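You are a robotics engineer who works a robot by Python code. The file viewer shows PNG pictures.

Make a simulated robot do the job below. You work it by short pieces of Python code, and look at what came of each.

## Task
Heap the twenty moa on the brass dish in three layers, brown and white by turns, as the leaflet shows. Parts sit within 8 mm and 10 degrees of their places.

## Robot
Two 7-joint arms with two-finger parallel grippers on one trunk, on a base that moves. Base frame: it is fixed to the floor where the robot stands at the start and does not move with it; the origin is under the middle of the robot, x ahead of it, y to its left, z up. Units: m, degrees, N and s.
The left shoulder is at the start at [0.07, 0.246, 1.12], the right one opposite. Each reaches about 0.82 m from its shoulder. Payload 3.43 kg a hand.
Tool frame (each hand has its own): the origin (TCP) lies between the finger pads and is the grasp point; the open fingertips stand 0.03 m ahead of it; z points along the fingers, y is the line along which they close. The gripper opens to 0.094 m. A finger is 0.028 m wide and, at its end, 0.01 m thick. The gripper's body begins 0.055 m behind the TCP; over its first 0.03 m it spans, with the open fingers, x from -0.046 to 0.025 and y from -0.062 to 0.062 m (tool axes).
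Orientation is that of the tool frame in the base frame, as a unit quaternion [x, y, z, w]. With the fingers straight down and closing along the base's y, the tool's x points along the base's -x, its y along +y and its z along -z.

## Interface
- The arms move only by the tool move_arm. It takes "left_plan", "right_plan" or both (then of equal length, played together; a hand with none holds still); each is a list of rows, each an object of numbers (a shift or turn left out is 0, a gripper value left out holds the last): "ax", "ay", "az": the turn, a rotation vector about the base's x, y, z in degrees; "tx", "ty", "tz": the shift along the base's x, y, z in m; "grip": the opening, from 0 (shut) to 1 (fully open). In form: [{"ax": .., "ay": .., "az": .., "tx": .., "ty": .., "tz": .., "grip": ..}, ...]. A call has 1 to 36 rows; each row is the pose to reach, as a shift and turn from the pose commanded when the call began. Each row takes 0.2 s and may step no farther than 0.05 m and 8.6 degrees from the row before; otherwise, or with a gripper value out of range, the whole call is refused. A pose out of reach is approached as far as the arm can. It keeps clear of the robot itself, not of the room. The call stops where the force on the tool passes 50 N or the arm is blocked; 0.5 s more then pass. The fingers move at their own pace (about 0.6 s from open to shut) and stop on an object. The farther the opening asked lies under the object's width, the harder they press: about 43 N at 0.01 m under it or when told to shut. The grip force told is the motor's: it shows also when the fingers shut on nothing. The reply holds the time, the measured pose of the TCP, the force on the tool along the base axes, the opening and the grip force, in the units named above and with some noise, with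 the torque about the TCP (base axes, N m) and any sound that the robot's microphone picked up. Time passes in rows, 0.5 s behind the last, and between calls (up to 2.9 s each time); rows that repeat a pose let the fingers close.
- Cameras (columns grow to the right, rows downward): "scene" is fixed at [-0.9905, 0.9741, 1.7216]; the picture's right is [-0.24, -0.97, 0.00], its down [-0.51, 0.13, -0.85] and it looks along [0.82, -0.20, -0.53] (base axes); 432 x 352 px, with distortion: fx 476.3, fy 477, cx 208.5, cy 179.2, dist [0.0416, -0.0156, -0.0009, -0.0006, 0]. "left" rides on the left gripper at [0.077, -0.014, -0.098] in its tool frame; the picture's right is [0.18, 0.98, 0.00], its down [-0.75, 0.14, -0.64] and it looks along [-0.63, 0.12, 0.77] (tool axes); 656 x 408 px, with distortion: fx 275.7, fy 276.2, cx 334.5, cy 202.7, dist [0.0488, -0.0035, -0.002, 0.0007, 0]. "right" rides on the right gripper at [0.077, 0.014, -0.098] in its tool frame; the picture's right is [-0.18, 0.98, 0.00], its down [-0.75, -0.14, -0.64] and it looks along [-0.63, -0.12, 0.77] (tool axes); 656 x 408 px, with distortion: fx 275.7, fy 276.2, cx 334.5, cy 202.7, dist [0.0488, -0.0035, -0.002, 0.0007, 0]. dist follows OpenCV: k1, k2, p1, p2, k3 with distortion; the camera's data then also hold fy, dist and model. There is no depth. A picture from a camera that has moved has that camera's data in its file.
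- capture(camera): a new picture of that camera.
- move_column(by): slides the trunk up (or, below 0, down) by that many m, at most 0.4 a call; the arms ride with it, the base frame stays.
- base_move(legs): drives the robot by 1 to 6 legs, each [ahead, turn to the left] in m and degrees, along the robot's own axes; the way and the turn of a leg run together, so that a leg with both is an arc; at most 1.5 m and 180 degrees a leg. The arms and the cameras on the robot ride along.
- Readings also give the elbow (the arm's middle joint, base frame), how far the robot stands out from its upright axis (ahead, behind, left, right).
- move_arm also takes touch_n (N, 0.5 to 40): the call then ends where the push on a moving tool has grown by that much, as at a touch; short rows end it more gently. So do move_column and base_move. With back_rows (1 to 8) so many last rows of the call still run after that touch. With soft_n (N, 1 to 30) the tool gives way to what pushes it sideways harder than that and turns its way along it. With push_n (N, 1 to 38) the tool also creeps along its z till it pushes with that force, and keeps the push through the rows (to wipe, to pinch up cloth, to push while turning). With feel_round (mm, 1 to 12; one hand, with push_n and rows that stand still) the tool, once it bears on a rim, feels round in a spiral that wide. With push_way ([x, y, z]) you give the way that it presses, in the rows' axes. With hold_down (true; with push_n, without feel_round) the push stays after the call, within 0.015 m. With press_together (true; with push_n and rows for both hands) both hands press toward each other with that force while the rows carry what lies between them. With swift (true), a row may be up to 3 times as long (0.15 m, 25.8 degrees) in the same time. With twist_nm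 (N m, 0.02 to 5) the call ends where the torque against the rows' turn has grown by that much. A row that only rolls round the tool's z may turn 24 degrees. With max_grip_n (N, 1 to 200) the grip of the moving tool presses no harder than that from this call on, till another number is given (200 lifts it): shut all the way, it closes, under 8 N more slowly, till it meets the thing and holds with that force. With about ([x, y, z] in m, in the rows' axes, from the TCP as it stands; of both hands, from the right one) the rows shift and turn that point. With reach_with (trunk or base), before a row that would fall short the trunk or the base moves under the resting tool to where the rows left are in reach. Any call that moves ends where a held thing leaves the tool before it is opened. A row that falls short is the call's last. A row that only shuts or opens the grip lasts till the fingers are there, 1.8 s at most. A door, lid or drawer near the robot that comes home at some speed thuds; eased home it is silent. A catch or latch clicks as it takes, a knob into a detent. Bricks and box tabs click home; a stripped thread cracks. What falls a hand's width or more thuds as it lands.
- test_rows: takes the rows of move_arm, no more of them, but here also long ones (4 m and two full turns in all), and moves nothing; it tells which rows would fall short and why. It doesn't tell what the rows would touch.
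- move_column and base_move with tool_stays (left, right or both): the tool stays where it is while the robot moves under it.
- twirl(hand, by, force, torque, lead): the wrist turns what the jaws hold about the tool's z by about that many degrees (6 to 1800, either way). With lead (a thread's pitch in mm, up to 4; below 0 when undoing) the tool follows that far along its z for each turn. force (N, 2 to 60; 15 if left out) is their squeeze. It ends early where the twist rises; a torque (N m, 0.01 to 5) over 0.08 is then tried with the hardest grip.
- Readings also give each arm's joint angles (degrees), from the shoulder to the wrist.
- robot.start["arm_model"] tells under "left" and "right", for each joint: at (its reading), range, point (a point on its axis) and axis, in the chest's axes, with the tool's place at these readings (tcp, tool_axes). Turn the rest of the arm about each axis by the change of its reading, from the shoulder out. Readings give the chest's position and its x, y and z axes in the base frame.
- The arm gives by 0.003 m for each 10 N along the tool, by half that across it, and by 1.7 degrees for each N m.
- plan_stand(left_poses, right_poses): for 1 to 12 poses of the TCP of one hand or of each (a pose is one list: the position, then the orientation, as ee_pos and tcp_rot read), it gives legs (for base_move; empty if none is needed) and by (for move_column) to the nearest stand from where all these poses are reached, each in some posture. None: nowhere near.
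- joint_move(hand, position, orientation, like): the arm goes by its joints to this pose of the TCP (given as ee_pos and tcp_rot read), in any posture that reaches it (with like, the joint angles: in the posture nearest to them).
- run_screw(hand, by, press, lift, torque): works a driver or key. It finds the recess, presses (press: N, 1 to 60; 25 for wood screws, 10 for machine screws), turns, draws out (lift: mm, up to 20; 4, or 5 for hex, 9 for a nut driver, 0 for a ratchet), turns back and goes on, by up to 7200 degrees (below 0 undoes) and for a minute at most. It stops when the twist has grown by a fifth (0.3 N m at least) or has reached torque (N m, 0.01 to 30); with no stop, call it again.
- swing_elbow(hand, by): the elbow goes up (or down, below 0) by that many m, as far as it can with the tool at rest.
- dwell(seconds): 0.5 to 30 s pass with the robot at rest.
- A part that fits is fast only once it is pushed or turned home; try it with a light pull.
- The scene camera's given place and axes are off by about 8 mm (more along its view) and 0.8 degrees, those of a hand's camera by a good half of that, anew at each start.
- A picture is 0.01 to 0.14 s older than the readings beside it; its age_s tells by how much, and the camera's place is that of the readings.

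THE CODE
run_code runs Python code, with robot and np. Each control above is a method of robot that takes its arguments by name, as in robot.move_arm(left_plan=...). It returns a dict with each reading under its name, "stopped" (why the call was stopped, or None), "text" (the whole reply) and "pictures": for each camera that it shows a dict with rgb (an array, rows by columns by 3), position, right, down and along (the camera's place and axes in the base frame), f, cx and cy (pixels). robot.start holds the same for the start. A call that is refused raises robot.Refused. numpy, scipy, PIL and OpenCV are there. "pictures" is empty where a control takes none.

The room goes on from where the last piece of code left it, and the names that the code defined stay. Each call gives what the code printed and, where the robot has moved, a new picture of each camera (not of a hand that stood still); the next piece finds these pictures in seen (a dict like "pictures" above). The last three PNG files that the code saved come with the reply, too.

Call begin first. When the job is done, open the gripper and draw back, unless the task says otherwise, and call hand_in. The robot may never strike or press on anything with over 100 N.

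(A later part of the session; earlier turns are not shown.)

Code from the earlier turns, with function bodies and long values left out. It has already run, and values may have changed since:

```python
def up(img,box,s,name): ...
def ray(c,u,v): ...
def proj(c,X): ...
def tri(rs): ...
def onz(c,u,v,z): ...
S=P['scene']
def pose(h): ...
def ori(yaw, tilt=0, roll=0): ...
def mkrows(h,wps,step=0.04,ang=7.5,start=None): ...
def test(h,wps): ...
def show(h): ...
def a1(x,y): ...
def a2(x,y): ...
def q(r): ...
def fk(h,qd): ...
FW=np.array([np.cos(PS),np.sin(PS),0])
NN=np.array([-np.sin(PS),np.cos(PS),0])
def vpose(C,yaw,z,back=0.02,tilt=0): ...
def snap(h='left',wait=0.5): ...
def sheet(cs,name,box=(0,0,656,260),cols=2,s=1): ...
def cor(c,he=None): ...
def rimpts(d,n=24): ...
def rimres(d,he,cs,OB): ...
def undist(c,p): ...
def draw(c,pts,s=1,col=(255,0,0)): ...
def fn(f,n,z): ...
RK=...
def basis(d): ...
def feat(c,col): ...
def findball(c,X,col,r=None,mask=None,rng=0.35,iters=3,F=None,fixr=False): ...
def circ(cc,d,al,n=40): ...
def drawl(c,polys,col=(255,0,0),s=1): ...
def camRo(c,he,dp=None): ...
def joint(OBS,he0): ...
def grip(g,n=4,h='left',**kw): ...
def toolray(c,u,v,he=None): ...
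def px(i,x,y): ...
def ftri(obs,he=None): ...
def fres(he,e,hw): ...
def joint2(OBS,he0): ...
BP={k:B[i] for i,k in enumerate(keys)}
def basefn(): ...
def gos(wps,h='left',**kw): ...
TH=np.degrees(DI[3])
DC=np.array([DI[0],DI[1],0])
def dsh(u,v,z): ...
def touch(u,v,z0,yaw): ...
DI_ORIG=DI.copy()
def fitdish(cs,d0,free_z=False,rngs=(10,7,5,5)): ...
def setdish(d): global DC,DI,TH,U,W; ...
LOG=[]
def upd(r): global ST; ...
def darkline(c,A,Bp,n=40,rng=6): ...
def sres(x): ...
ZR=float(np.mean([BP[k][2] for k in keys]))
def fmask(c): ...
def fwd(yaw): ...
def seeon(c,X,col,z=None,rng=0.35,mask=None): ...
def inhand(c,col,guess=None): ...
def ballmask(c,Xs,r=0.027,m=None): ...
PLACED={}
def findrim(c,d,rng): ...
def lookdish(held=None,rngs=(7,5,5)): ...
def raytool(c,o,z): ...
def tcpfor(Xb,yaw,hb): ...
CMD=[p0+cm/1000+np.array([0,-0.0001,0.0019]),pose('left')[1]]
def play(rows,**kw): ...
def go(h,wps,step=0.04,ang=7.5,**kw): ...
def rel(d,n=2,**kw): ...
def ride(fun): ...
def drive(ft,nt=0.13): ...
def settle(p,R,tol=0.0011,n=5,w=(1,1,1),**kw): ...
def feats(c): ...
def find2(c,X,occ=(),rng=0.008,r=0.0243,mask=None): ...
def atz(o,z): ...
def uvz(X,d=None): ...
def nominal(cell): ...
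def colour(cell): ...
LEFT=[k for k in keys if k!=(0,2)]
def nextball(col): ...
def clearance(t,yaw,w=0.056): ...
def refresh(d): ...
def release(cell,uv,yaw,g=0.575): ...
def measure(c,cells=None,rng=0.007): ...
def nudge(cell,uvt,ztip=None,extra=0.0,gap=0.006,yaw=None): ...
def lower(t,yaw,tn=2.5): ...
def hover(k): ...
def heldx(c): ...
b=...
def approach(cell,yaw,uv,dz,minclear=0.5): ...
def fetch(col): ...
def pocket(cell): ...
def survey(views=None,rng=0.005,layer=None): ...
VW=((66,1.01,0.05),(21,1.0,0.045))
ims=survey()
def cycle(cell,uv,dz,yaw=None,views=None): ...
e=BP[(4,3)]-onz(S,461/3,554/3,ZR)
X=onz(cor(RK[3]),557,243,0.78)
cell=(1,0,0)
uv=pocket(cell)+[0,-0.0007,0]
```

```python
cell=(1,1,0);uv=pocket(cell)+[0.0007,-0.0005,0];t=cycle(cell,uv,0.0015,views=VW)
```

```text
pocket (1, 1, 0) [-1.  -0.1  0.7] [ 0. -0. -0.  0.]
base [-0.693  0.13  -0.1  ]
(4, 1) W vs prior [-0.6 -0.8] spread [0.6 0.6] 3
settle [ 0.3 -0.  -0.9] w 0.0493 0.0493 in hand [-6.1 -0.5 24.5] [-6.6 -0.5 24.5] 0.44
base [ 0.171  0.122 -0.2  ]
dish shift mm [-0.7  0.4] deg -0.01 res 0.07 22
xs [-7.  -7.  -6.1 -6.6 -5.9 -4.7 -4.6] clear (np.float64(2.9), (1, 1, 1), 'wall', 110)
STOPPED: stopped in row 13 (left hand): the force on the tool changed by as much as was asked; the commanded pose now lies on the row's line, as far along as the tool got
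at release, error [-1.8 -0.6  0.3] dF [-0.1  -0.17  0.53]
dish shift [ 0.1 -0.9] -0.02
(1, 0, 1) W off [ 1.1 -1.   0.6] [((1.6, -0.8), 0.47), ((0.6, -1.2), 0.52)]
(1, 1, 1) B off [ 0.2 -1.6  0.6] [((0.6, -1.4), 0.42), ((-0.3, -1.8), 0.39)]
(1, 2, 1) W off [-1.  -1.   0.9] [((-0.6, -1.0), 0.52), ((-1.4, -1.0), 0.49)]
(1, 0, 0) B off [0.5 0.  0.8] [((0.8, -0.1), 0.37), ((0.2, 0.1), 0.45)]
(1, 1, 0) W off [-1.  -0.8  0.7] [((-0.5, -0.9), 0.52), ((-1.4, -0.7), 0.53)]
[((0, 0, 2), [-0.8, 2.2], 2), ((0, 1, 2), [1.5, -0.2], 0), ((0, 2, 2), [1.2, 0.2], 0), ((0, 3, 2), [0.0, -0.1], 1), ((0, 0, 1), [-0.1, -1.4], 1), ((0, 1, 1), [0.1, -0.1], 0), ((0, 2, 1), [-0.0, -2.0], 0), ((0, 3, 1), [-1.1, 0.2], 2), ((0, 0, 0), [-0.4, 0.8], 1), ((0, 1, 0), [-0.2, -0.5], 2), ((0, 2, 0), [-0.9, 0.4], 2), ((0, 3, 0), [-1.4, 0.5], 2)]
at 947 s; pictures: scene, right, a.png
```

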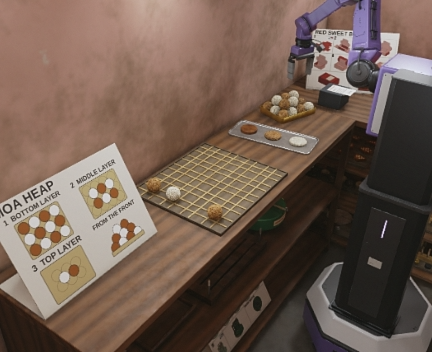

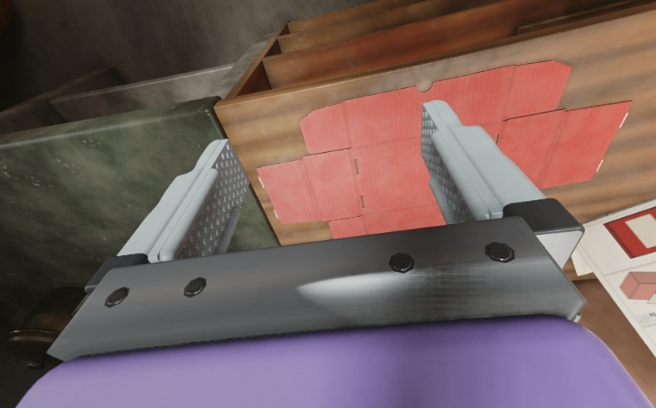

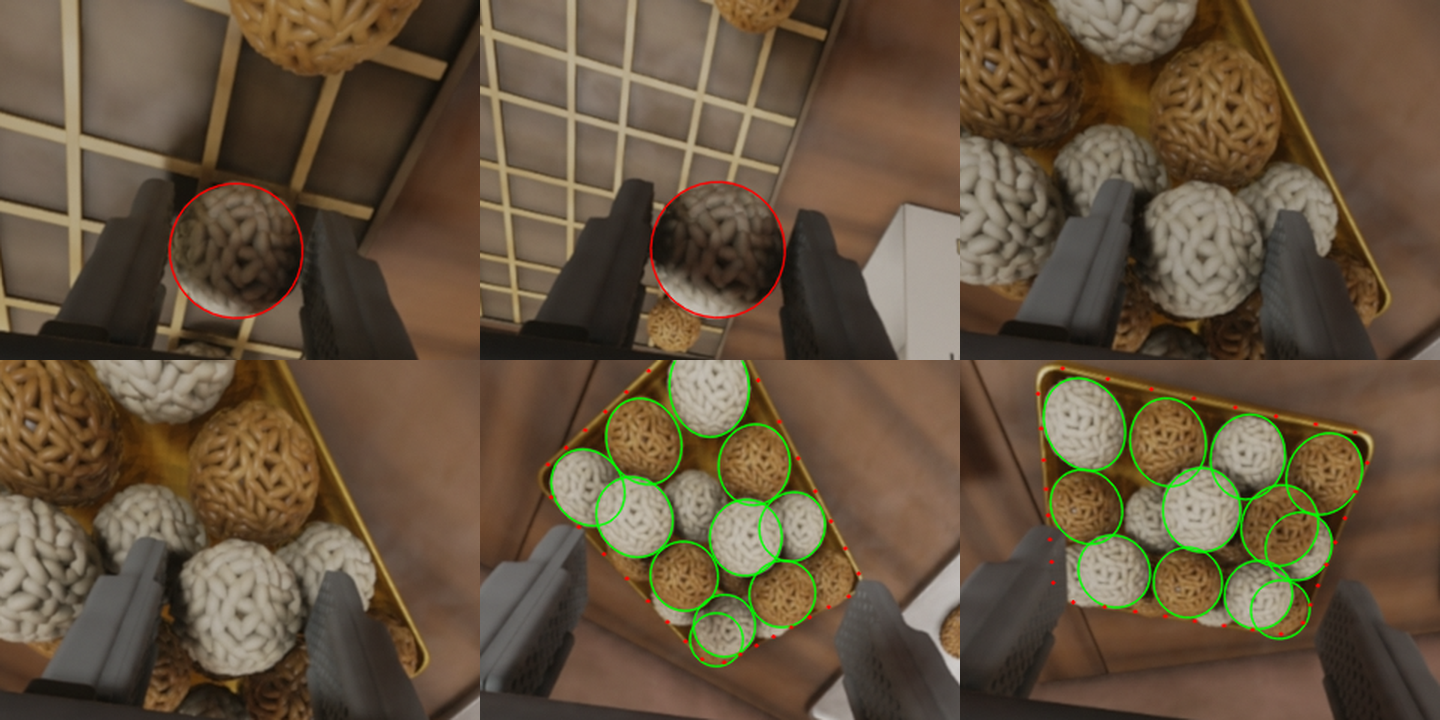

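```python
cell=(1,2,0);uv=pocket(cell)+[0.0007,-0.0007,0];t=cycle(cell,uv,0.0018,views=VW)
```

```text
pocket (1, 2, 0) [-0.3 -0.3  0.8] [ 0.5 -0.4 -0.4  0.4]
base [-0.75   0.134 -0.6  ]
(4, 0) B vs prior [-3.5  2.8] spread [0.5 0.4] 4
settle [0.  1.9 0.7] w 0.0492 0.0492 in hand [-8.8  1.4 24.2] [-7.6 -0.7 24.2] 0.55
base [ 0.136  0.128 -0.1  ]
dish shift mm [-0.6  0.6] deg -0.08 res 0.02 15
xs [-7.  -7.  -8.8 -7.6 -7.3 -7.9 -7. ] clear (np.float64(5.8), (0, 2, 0), 'wall', 130)
at release, error [-1.2  2.6  0.4] dF [0.58 0.32 0.04]
dish shift [ 0.9 -0.4] 0.01
(1, 0, 1) W off [ 0.7 -1.   0.6] [((0.4, -0.5), 0.48), ((0.9, -1.6), 0.52)]
(1, 1, 1) B off [-0.2 -1.2  0.6] [((-0.1, -0.7), 0.42), ((-0.2, -1.6), 0.4)]
(1, 2, 1) W off [-1.3 -0.8  0.9] [((-1.2, -0.6), 0.51), ((-1.4, -0.9), 0.46)]
(1, 0, 0) B off [-0.  -0.   0.8] [((-0.5, -0.0), 0.38), ((0.5, 0.0), 0.45)]
(1, 1, 0) W off [-1.3 -0.7  0.7] [((-1.3, -0.6), 0.54), ((-1.3, -0.9), 0.58)]
(1, 2, 0) B off [-0.8 -0.6  0.8] [((-0.7, -0.3), 0.45), ((-0.9, -0.9), 0.44)]
[((0, 0, 2), [-1.8, 2.2], 2), ((0, 1, 2), [1.5, -0.2], 0), ((0, 2, 2), [1.2, 0.2], 0), ((0, 3, 2), [0.2, 0.2], 1), ((0, 0, 1), [-0.1, -1.4], 1), ((0, 1, 1), [0.1, -0.1], 0), ((0, 2, 1), [-0.0, -2.0], 0), ((0, 3, 1), [-0.6, 0.8], 1), ((0, 0, 0), [-0.7, 0.4], 2), ((0, 1, 0), [-0.5, -0.6], 2), ((0, 2, 0), [-1.1, 0.1], 2), ((0, 3, 0), [-1.1, 0.5], 2)]
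at 993 s; pictures: scene, right, a.png
```

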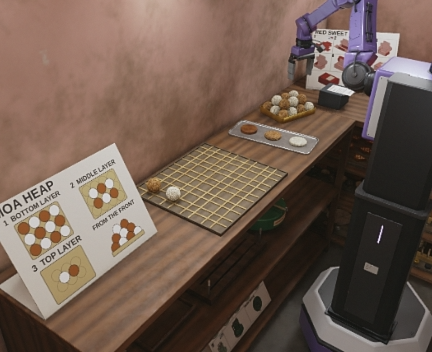

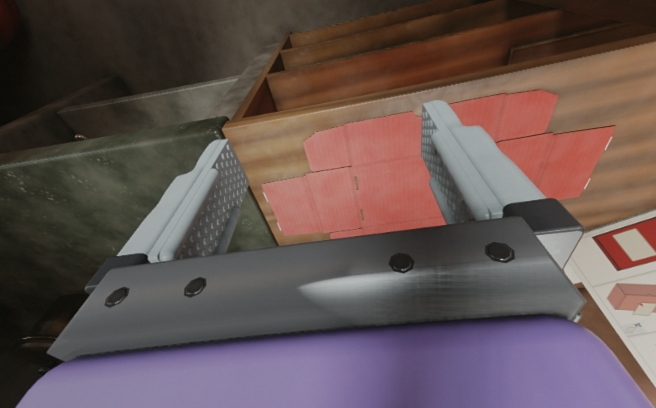

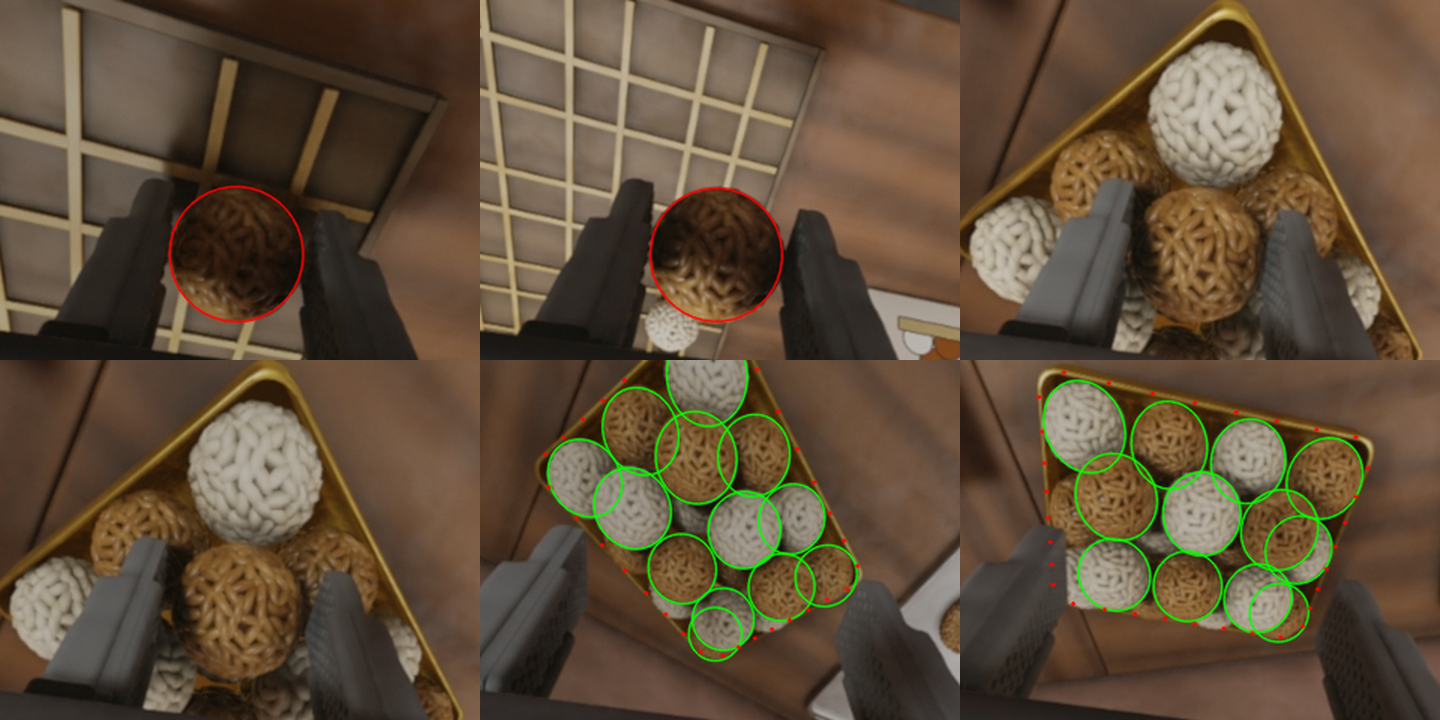

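```python
ZC=1.01;VW=((66,1.03,0.05),(21,1.02,0.045))
cell=(2,0,0);print(colour(cell));uv=pocket(cell);t=cycle(cell,uv,0.002,views=VW)
```

```text
W
pocket (2, 0, 0) [-0.  -0.5  1.4] [ 0.1 -0.1 -0.1  0.1]
base [-0.677  0.145 -2.   ]
(4, 2) W vs prior [ 0.6 -3.5] spread [0.6 0.5] 3
settle [-0.6  0.7  0.2] w 0.0491 0.0491 in hand [-7.  -0.  25.2] [-9.1 -0.9 25.2] 0.39
base [ 0.146  0.121 -2.5  ]
dish shift mm [-0.8  0.5] deg 0.18 res 0.02 18
xs [-7.  -7.  -7.  -9.1 -7.  -9.6 -6.5] clear (np.float64(6.8), (1, 0, 0), 'wall', 78)
at release, error [-0.3  1.7  1.1] dF [-0.38  0.14  0.31]
dish shift [-0.5  1.4] 0.09
(2, 0, 0) W off [ 0.8 -0.6  1.4] [((1.2, -0.4), 0.41), ((0.5, -0.8), 0.42)]
[((0, 0, 2), [-1.8, 2.3], 2), ((0, 1, 2), [1.5, -0.2], 0), ((0, 2, 2), [1.2, 0.2], 0), ((0, 3, 2), [0.2, 0.2], 1), ((0, 0, 1), [-0.1, -1.4], 1), ((0, 1, 1), [0.1, -0.1], 0), ((0, 2, 1), [-0.0, -2.0], 0), ((0, 3, 1), [-0.5, 0.8], 1), ((0, 0, 0), [-0.7, 0.4], 2), ((0, 1, 0), [-0.2, -0.4], 2), ((0, 2, 0), [-0.0, -0.0], 2), ((0, 3, 0), [-0.9, 0.2], 2), ((1, 0, 1), [0.7, -1.0], 2), ((1, 1, 1), [0.3, -1.2], 2), ((1, 2, 1), [-1.0, -1.0], 2), ((1, 0, 0), [0.5, -0.1], 2), ((1, 1, 0), [0.3, -0.9], 2), ((1, 2, 0), [-0.4, -0.6], 2)]
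at 1037 s; pictures: scene, right, left, a.png
```

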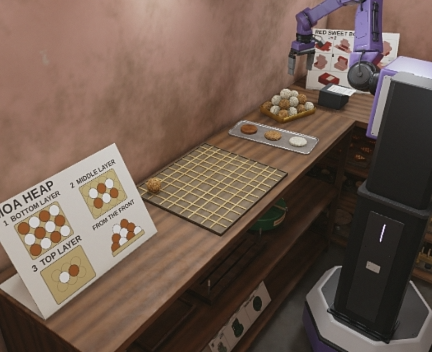

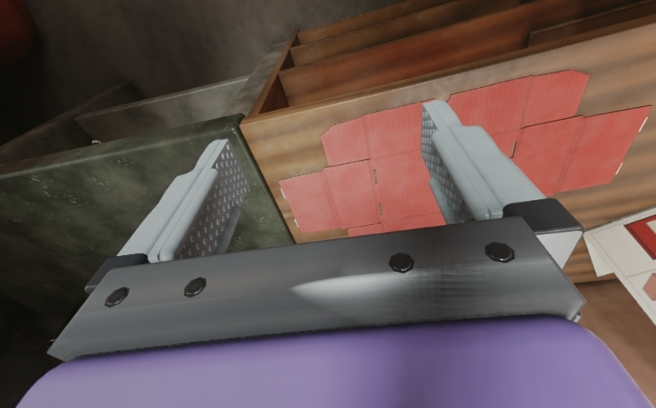

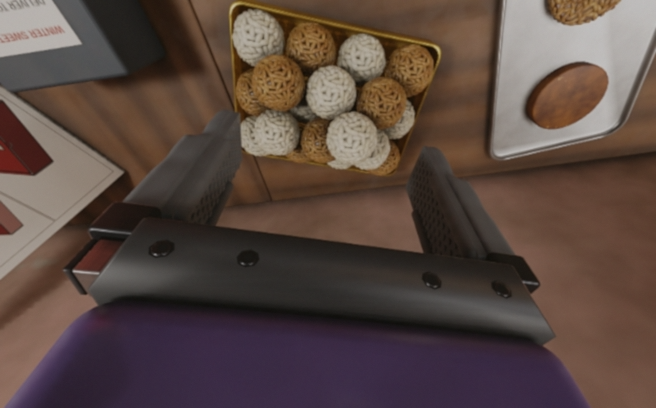

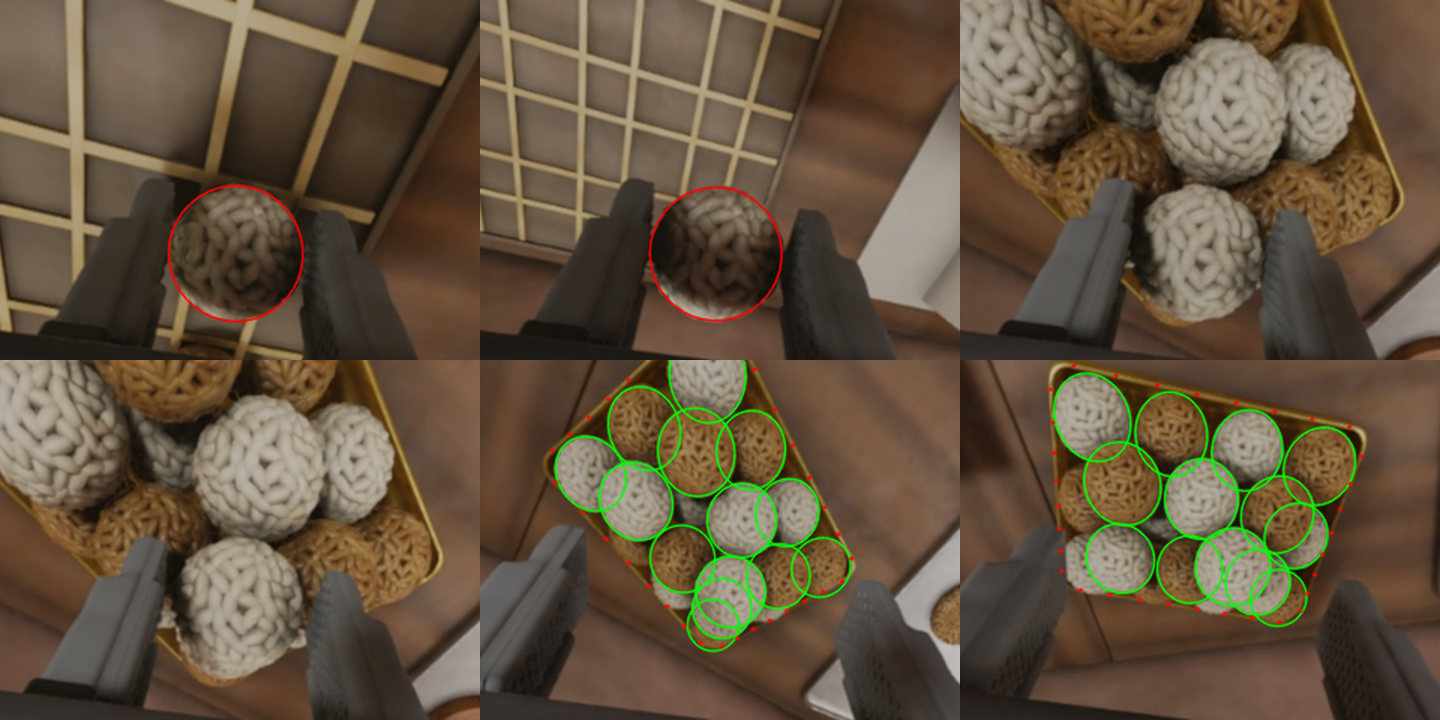

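```python
cell=(2,1,0);print(colour(cell),LEFT);uv=pocket(cell)+[0.0008,0,0];t=cycle(cell,uv,0.002,views=VW)
```

```text
B [(4, 3)]
pocket (2, 1, 0) [-0.4 -1.   1.2] [-0.1  0.1  0.1 -0.1]
base [-0.7   0.12  0.9 ]
(4, 3) B vs prior [ 2.  -8.7] spread [0.3 0.2] 4
settle [-0.2  0.2  0.3] w 0.0492 0.0492 in hand [-6.5  0.3 23.6] [-8.4  0.6 23.6] 0.57
base [0.147 0.13  1.1  ]
dish shift mm [-0.5 -0.3] deg -0.12 res 0.02 18
xs [-7.  -7.  -6.5 -8.4 -8.6 -8.8 -7.1] clear (np.float64(4.8), (2, 0, 0), 'wall', 96)
at release, error [-2.2  1.3  0.5] dF [ 0.21  0.08 -0.34]
dish shift [-0.4 -1.2] 0.03
(2, 0, 0) W off [ 0.4 -0.7  1.4] [((0.8, -0.6), 0.39), ((0.1, -0.8), 0.43)]
(2, 1, 0) B off [-0.4 -0.9  1.2] [((-0.1, -1.0), 0.42), ((-0.7, -0.9), 0.42)]
[((0, 0, 2), [-1.8, 2.5], 2), ((0, 1, 2), [1.5, -0.2], 0), ((0, 2, 2), [1.2, 0.2], 0), ((0, 3, 2), [0.2, 0.2], 1), ((0, 0, 1), [-0.1, -1.4], 1), ((0, 1, 1), [0.1, -0.1], 0), ((0, 2, 1), [-0.0, -2.0], 0), ((0, 3, 1), [-0.3, 0.8], 1), ((0, 0, 0), [-0.4, 0.5], 1), ((0, 1, 0), [-0.2, -0.4], 2), ((0, 2, 0), [-0.0, -0.0], 2), ((0, 3, 0), [-0.9, 0.2], 2), ((1, 0, 1), [0.7, -1.0], 2), ((1, 1, 1), [0.3, -1.2], 0), ((1, 2, 1), [-0.7, -1.0], 2), ((1, 0, 0), [0.5, -0.4], 2), ((1, 1, 0), [0.1, -1.2], 2), ((1, 2, 0), [-0.4, -0.7], 2)]
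at 1078 s; pictures: scene, right, a.png
```

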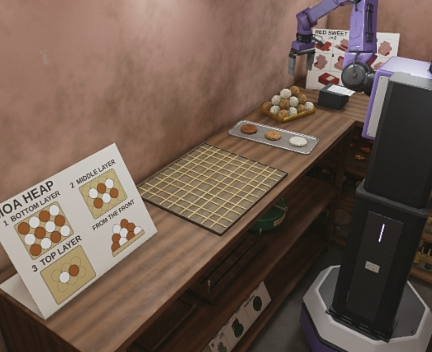

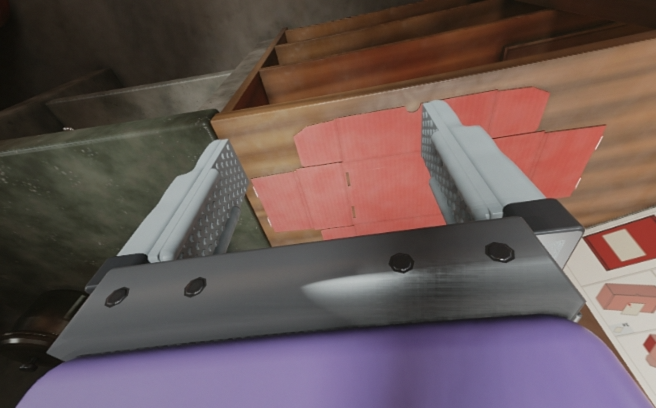

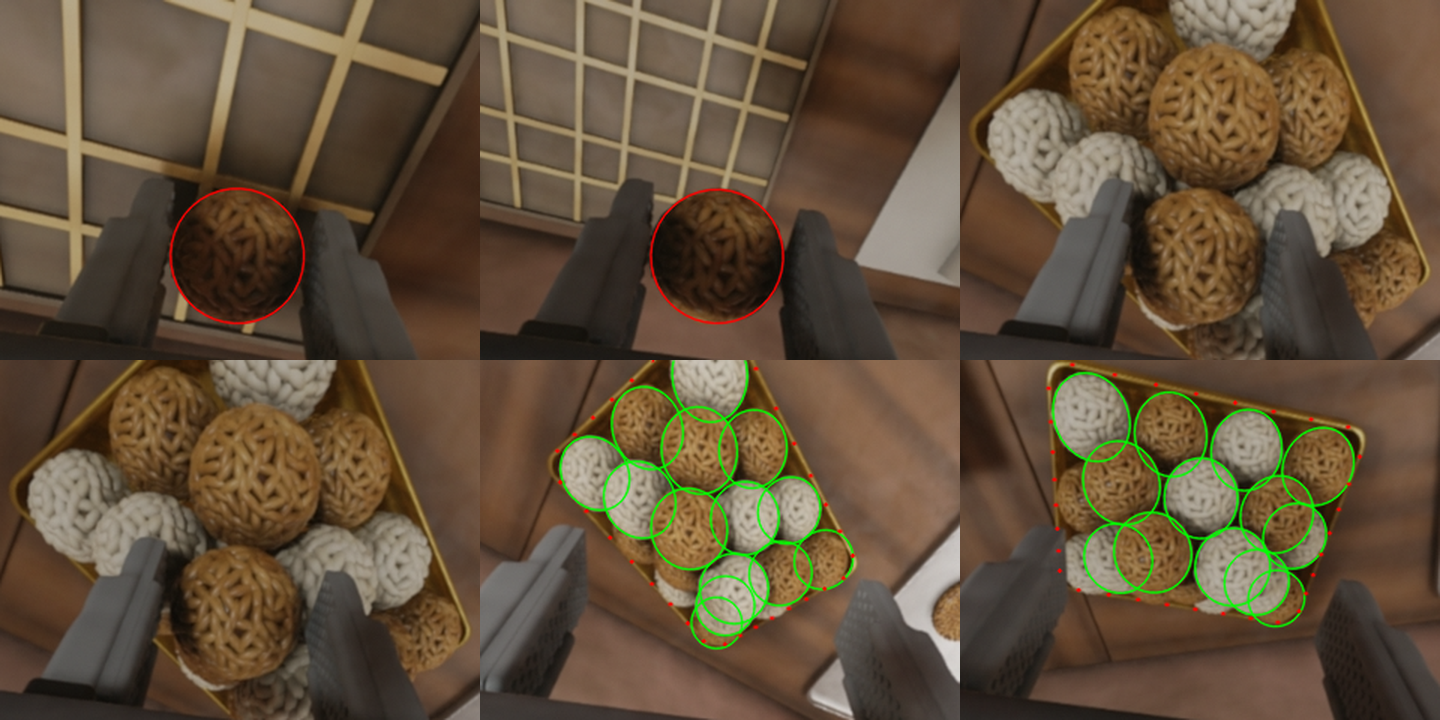

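```python
FIN=[]
def ideal(c):
    cc=cor(c);pts=proj(cc,[dsh(*nominal(k)) for k in PLACED]);return draw(c,pts,col=(0,255,0))
for wp in [[(dsh(0,-0.12,1.02),ori(TH+90,10),1.0),(dsh(0,-0.17,0.94),ori(TH+90,25),1.0)],[(dsh(0,-0.15,1.02),ori(TH+90,10)),(dsh(-0.075,-0.02,1.03),ori(TH+10,0))]]:
    gos(wp);FIN.append(snap())
gos([vpose(DC,21,1.03,0.04)]);a=snap();upd(robot.dwell(seconds=15));b=snap()
ma=measure(a,rng=0.005);mb=measure(b,rng=0.005)
print('max change in 15 s (mm)',max(np.linalg.norm(ma[1][k][0]-mb[1][k][0]) for k in ma[1] if k in mb[1] and k[0]>0)*1000)
print('dish from first place',np.linalg.norm((mb[0]-DI_ORIG)[:2]),np.degrees(mb[0][3]-DI_ORIG[3]))
print('largest offset mm',max(np.linalg.norm(v['uv']-nominal(k)) for k,v in PLACED.items())*1000,len(PLACED))
print([l for t_ in LOG for l in t_.split('\n') if any(w in l.lower() for w in('sound','thud','crack','bump','left the tool'))])
ims=[dict(rgb=np.ascontiguousarray(c['rgb'][:250,170:490][::-1,::-1])) for c in FIN+[b]]
sheet(ims,'a.png',box=(0,0,320,250),s=2,cols=3)
```

```text
Traceback (most recent call last):
  File "code77", line 6, in <module>
    gos(wp);FIN.append(snap())
    ~~~^^^^
  File "code34", line 15, in gos
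    assert 'short' not in r['text'],r['text']
           ^^^^^^^^^^^^^^^^^^^^^^^^
AssertionError: left hand would fall short: row 5 (row 5: joint 4 at its end (1 is at the shoulder); short by 0.018 m and 3.0 degrees; the last pose is in reach with the trunk moved by 0.1 m; with reach_with the robot looks for a place from which the rows are in reach)
at 1078 s; pictures: scene
```

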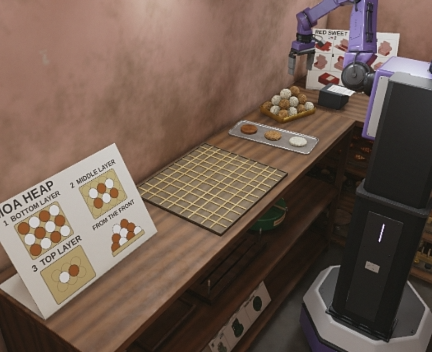

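```python
FIN=[]
for wp in [[(dsh(0,-0.10,1.02),ori(TH+90,5),1.0),(dsh(0,-0.13,0.95),ori(TH+90,12),1.0)],[(dsh(0,-0.11,1.03),ori(TH+90,5)),(dsh(-0.075,-0.02,1.03),ori(TH+10,0))]]:
    try: gos(wp);FIN.append(snap())
    except AssertionError as e: print(e)
gos([vpose(DC,21,1.03,0.04)]);a=snap();upd(robot.dwell(seconds=15));b=snap()
ma=measure(a,rng=0.005);mb=measure(b,rng=0.005)
print('max change in 15 s (mm)',max(np.linalg.norm(ma[1][k][0]-mb[1][k][0]) for k in ma[1] if k in mb[1] and k[0]>0)*1000)
print('dish from first place',np.linalg.norm((mb[0]-DI_ORIG)[:2]),np.degrees(mb[0][3]-DI_ORIG[3]))
print('largest offset mm',max(np.linalg.norm(v['uv']-nominal(k)) for k,v in PLACED.items())*1000,len(PLACED))
print([l for t_ in LOG for l in t_.split('\n') if any(w in l.lower() for w in('sound','thud','crack','bump','left the tool'))])
ims=[dict(rgb=np.ascontiguousarray(c['rgb'][:250,170:490][::-1,::-1])) for c in FIN+[b]]
sheet(ims,'a.png',box=(0,0,320,250),s=2,cols=3)
```

```text
max change in 15 s (mm) 0.0003444043813442724
dish from first place 0.03785443913847497 -1.9502750645265836
largest offset mm 3.0643968036595237 20
[]
at 1102 s; pictures: scene, left, a.png
```

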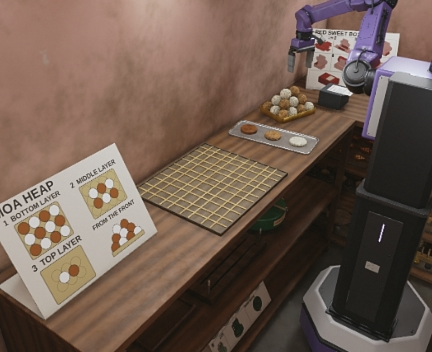

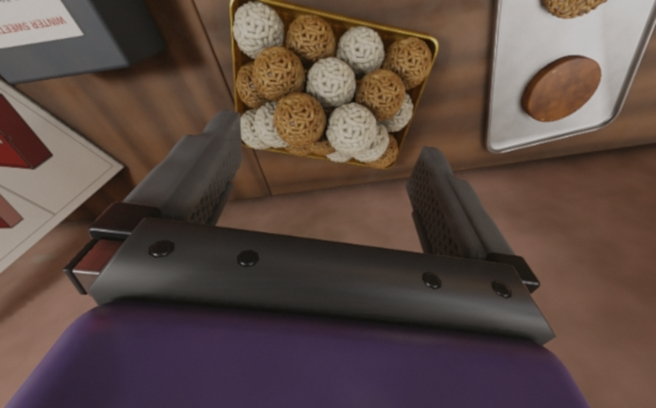

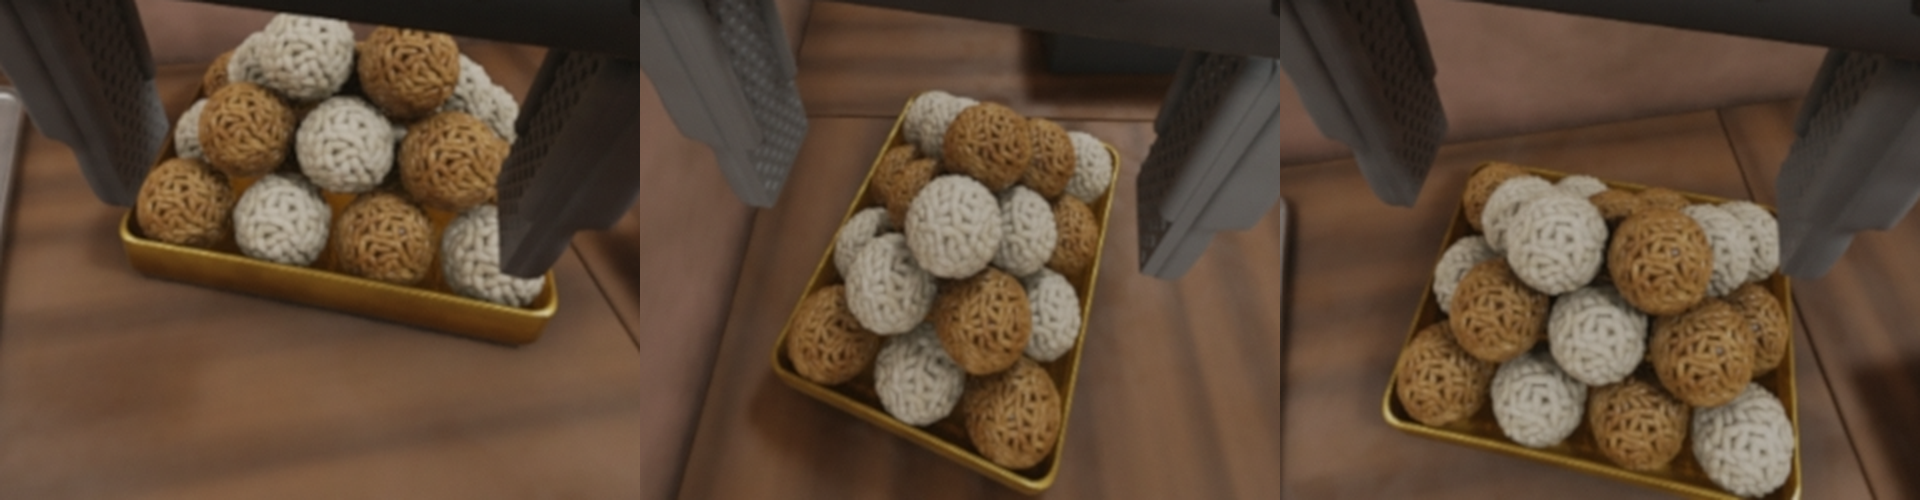

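```python
f0,n0,_=basefn()
gos([(np.r_[CMD[0][:2],1.08],None,1.0),(fn(f0+0.36,0.60,1.10),ori(10),1.0)])
drive(-0.1);show('left');show('right')
s2=robot.capture(camera='scene')['pictures']['scene']
sheet([S,s2],'a.png',box=(0,0,432,352),cols=2,s=2)
```

```text
base [-0.099  0.123  1.1  ]
left [0.625  0.1943 1.0986] ypr [10.2  0.1  0.4] F [-0.3, -0.7, -0.3] w 0.094 0.1 [152.9, -18.8, -57.0, 110.7, 59.2, -85.8, 18.6]
right [ 0.2326 -0.1808  1.0766] ypr [-47.8   0.3   0.1] F [0.7, -0.6, -0.8] w 0.0941 0.0 [131.1, 36.2, 73.5, 116.3, -24.9, -102.1, 105.5]
at 1106 s; pictures: scene, right, left, a.png
```

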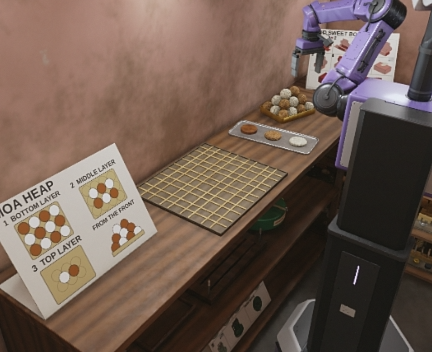

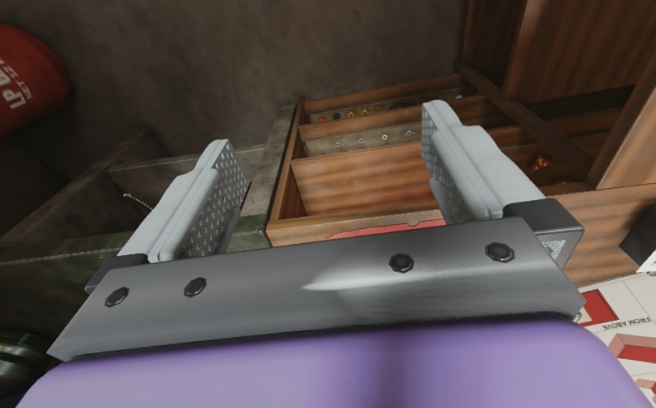

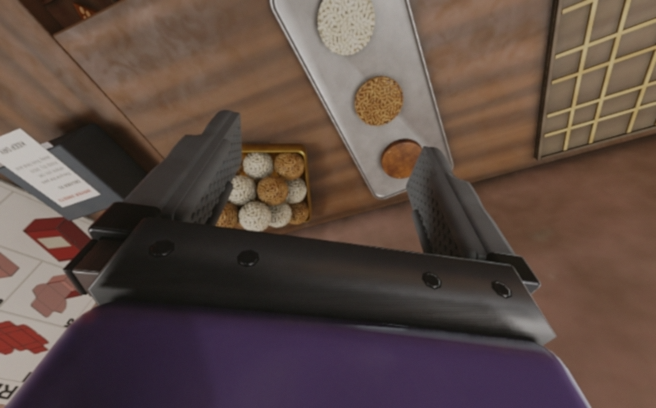

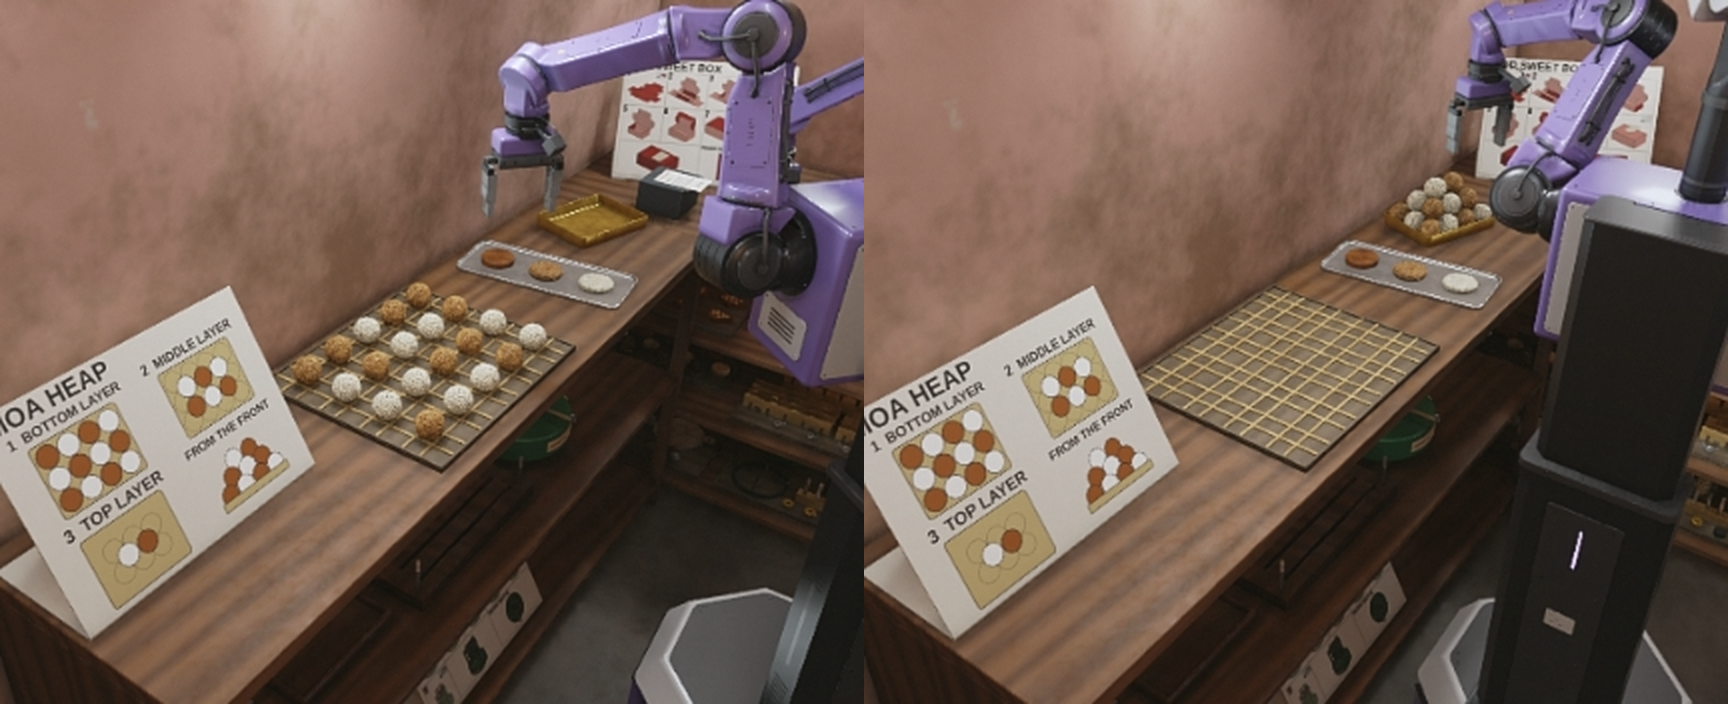

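Request:
hand_in()

```text
Handed in.
```

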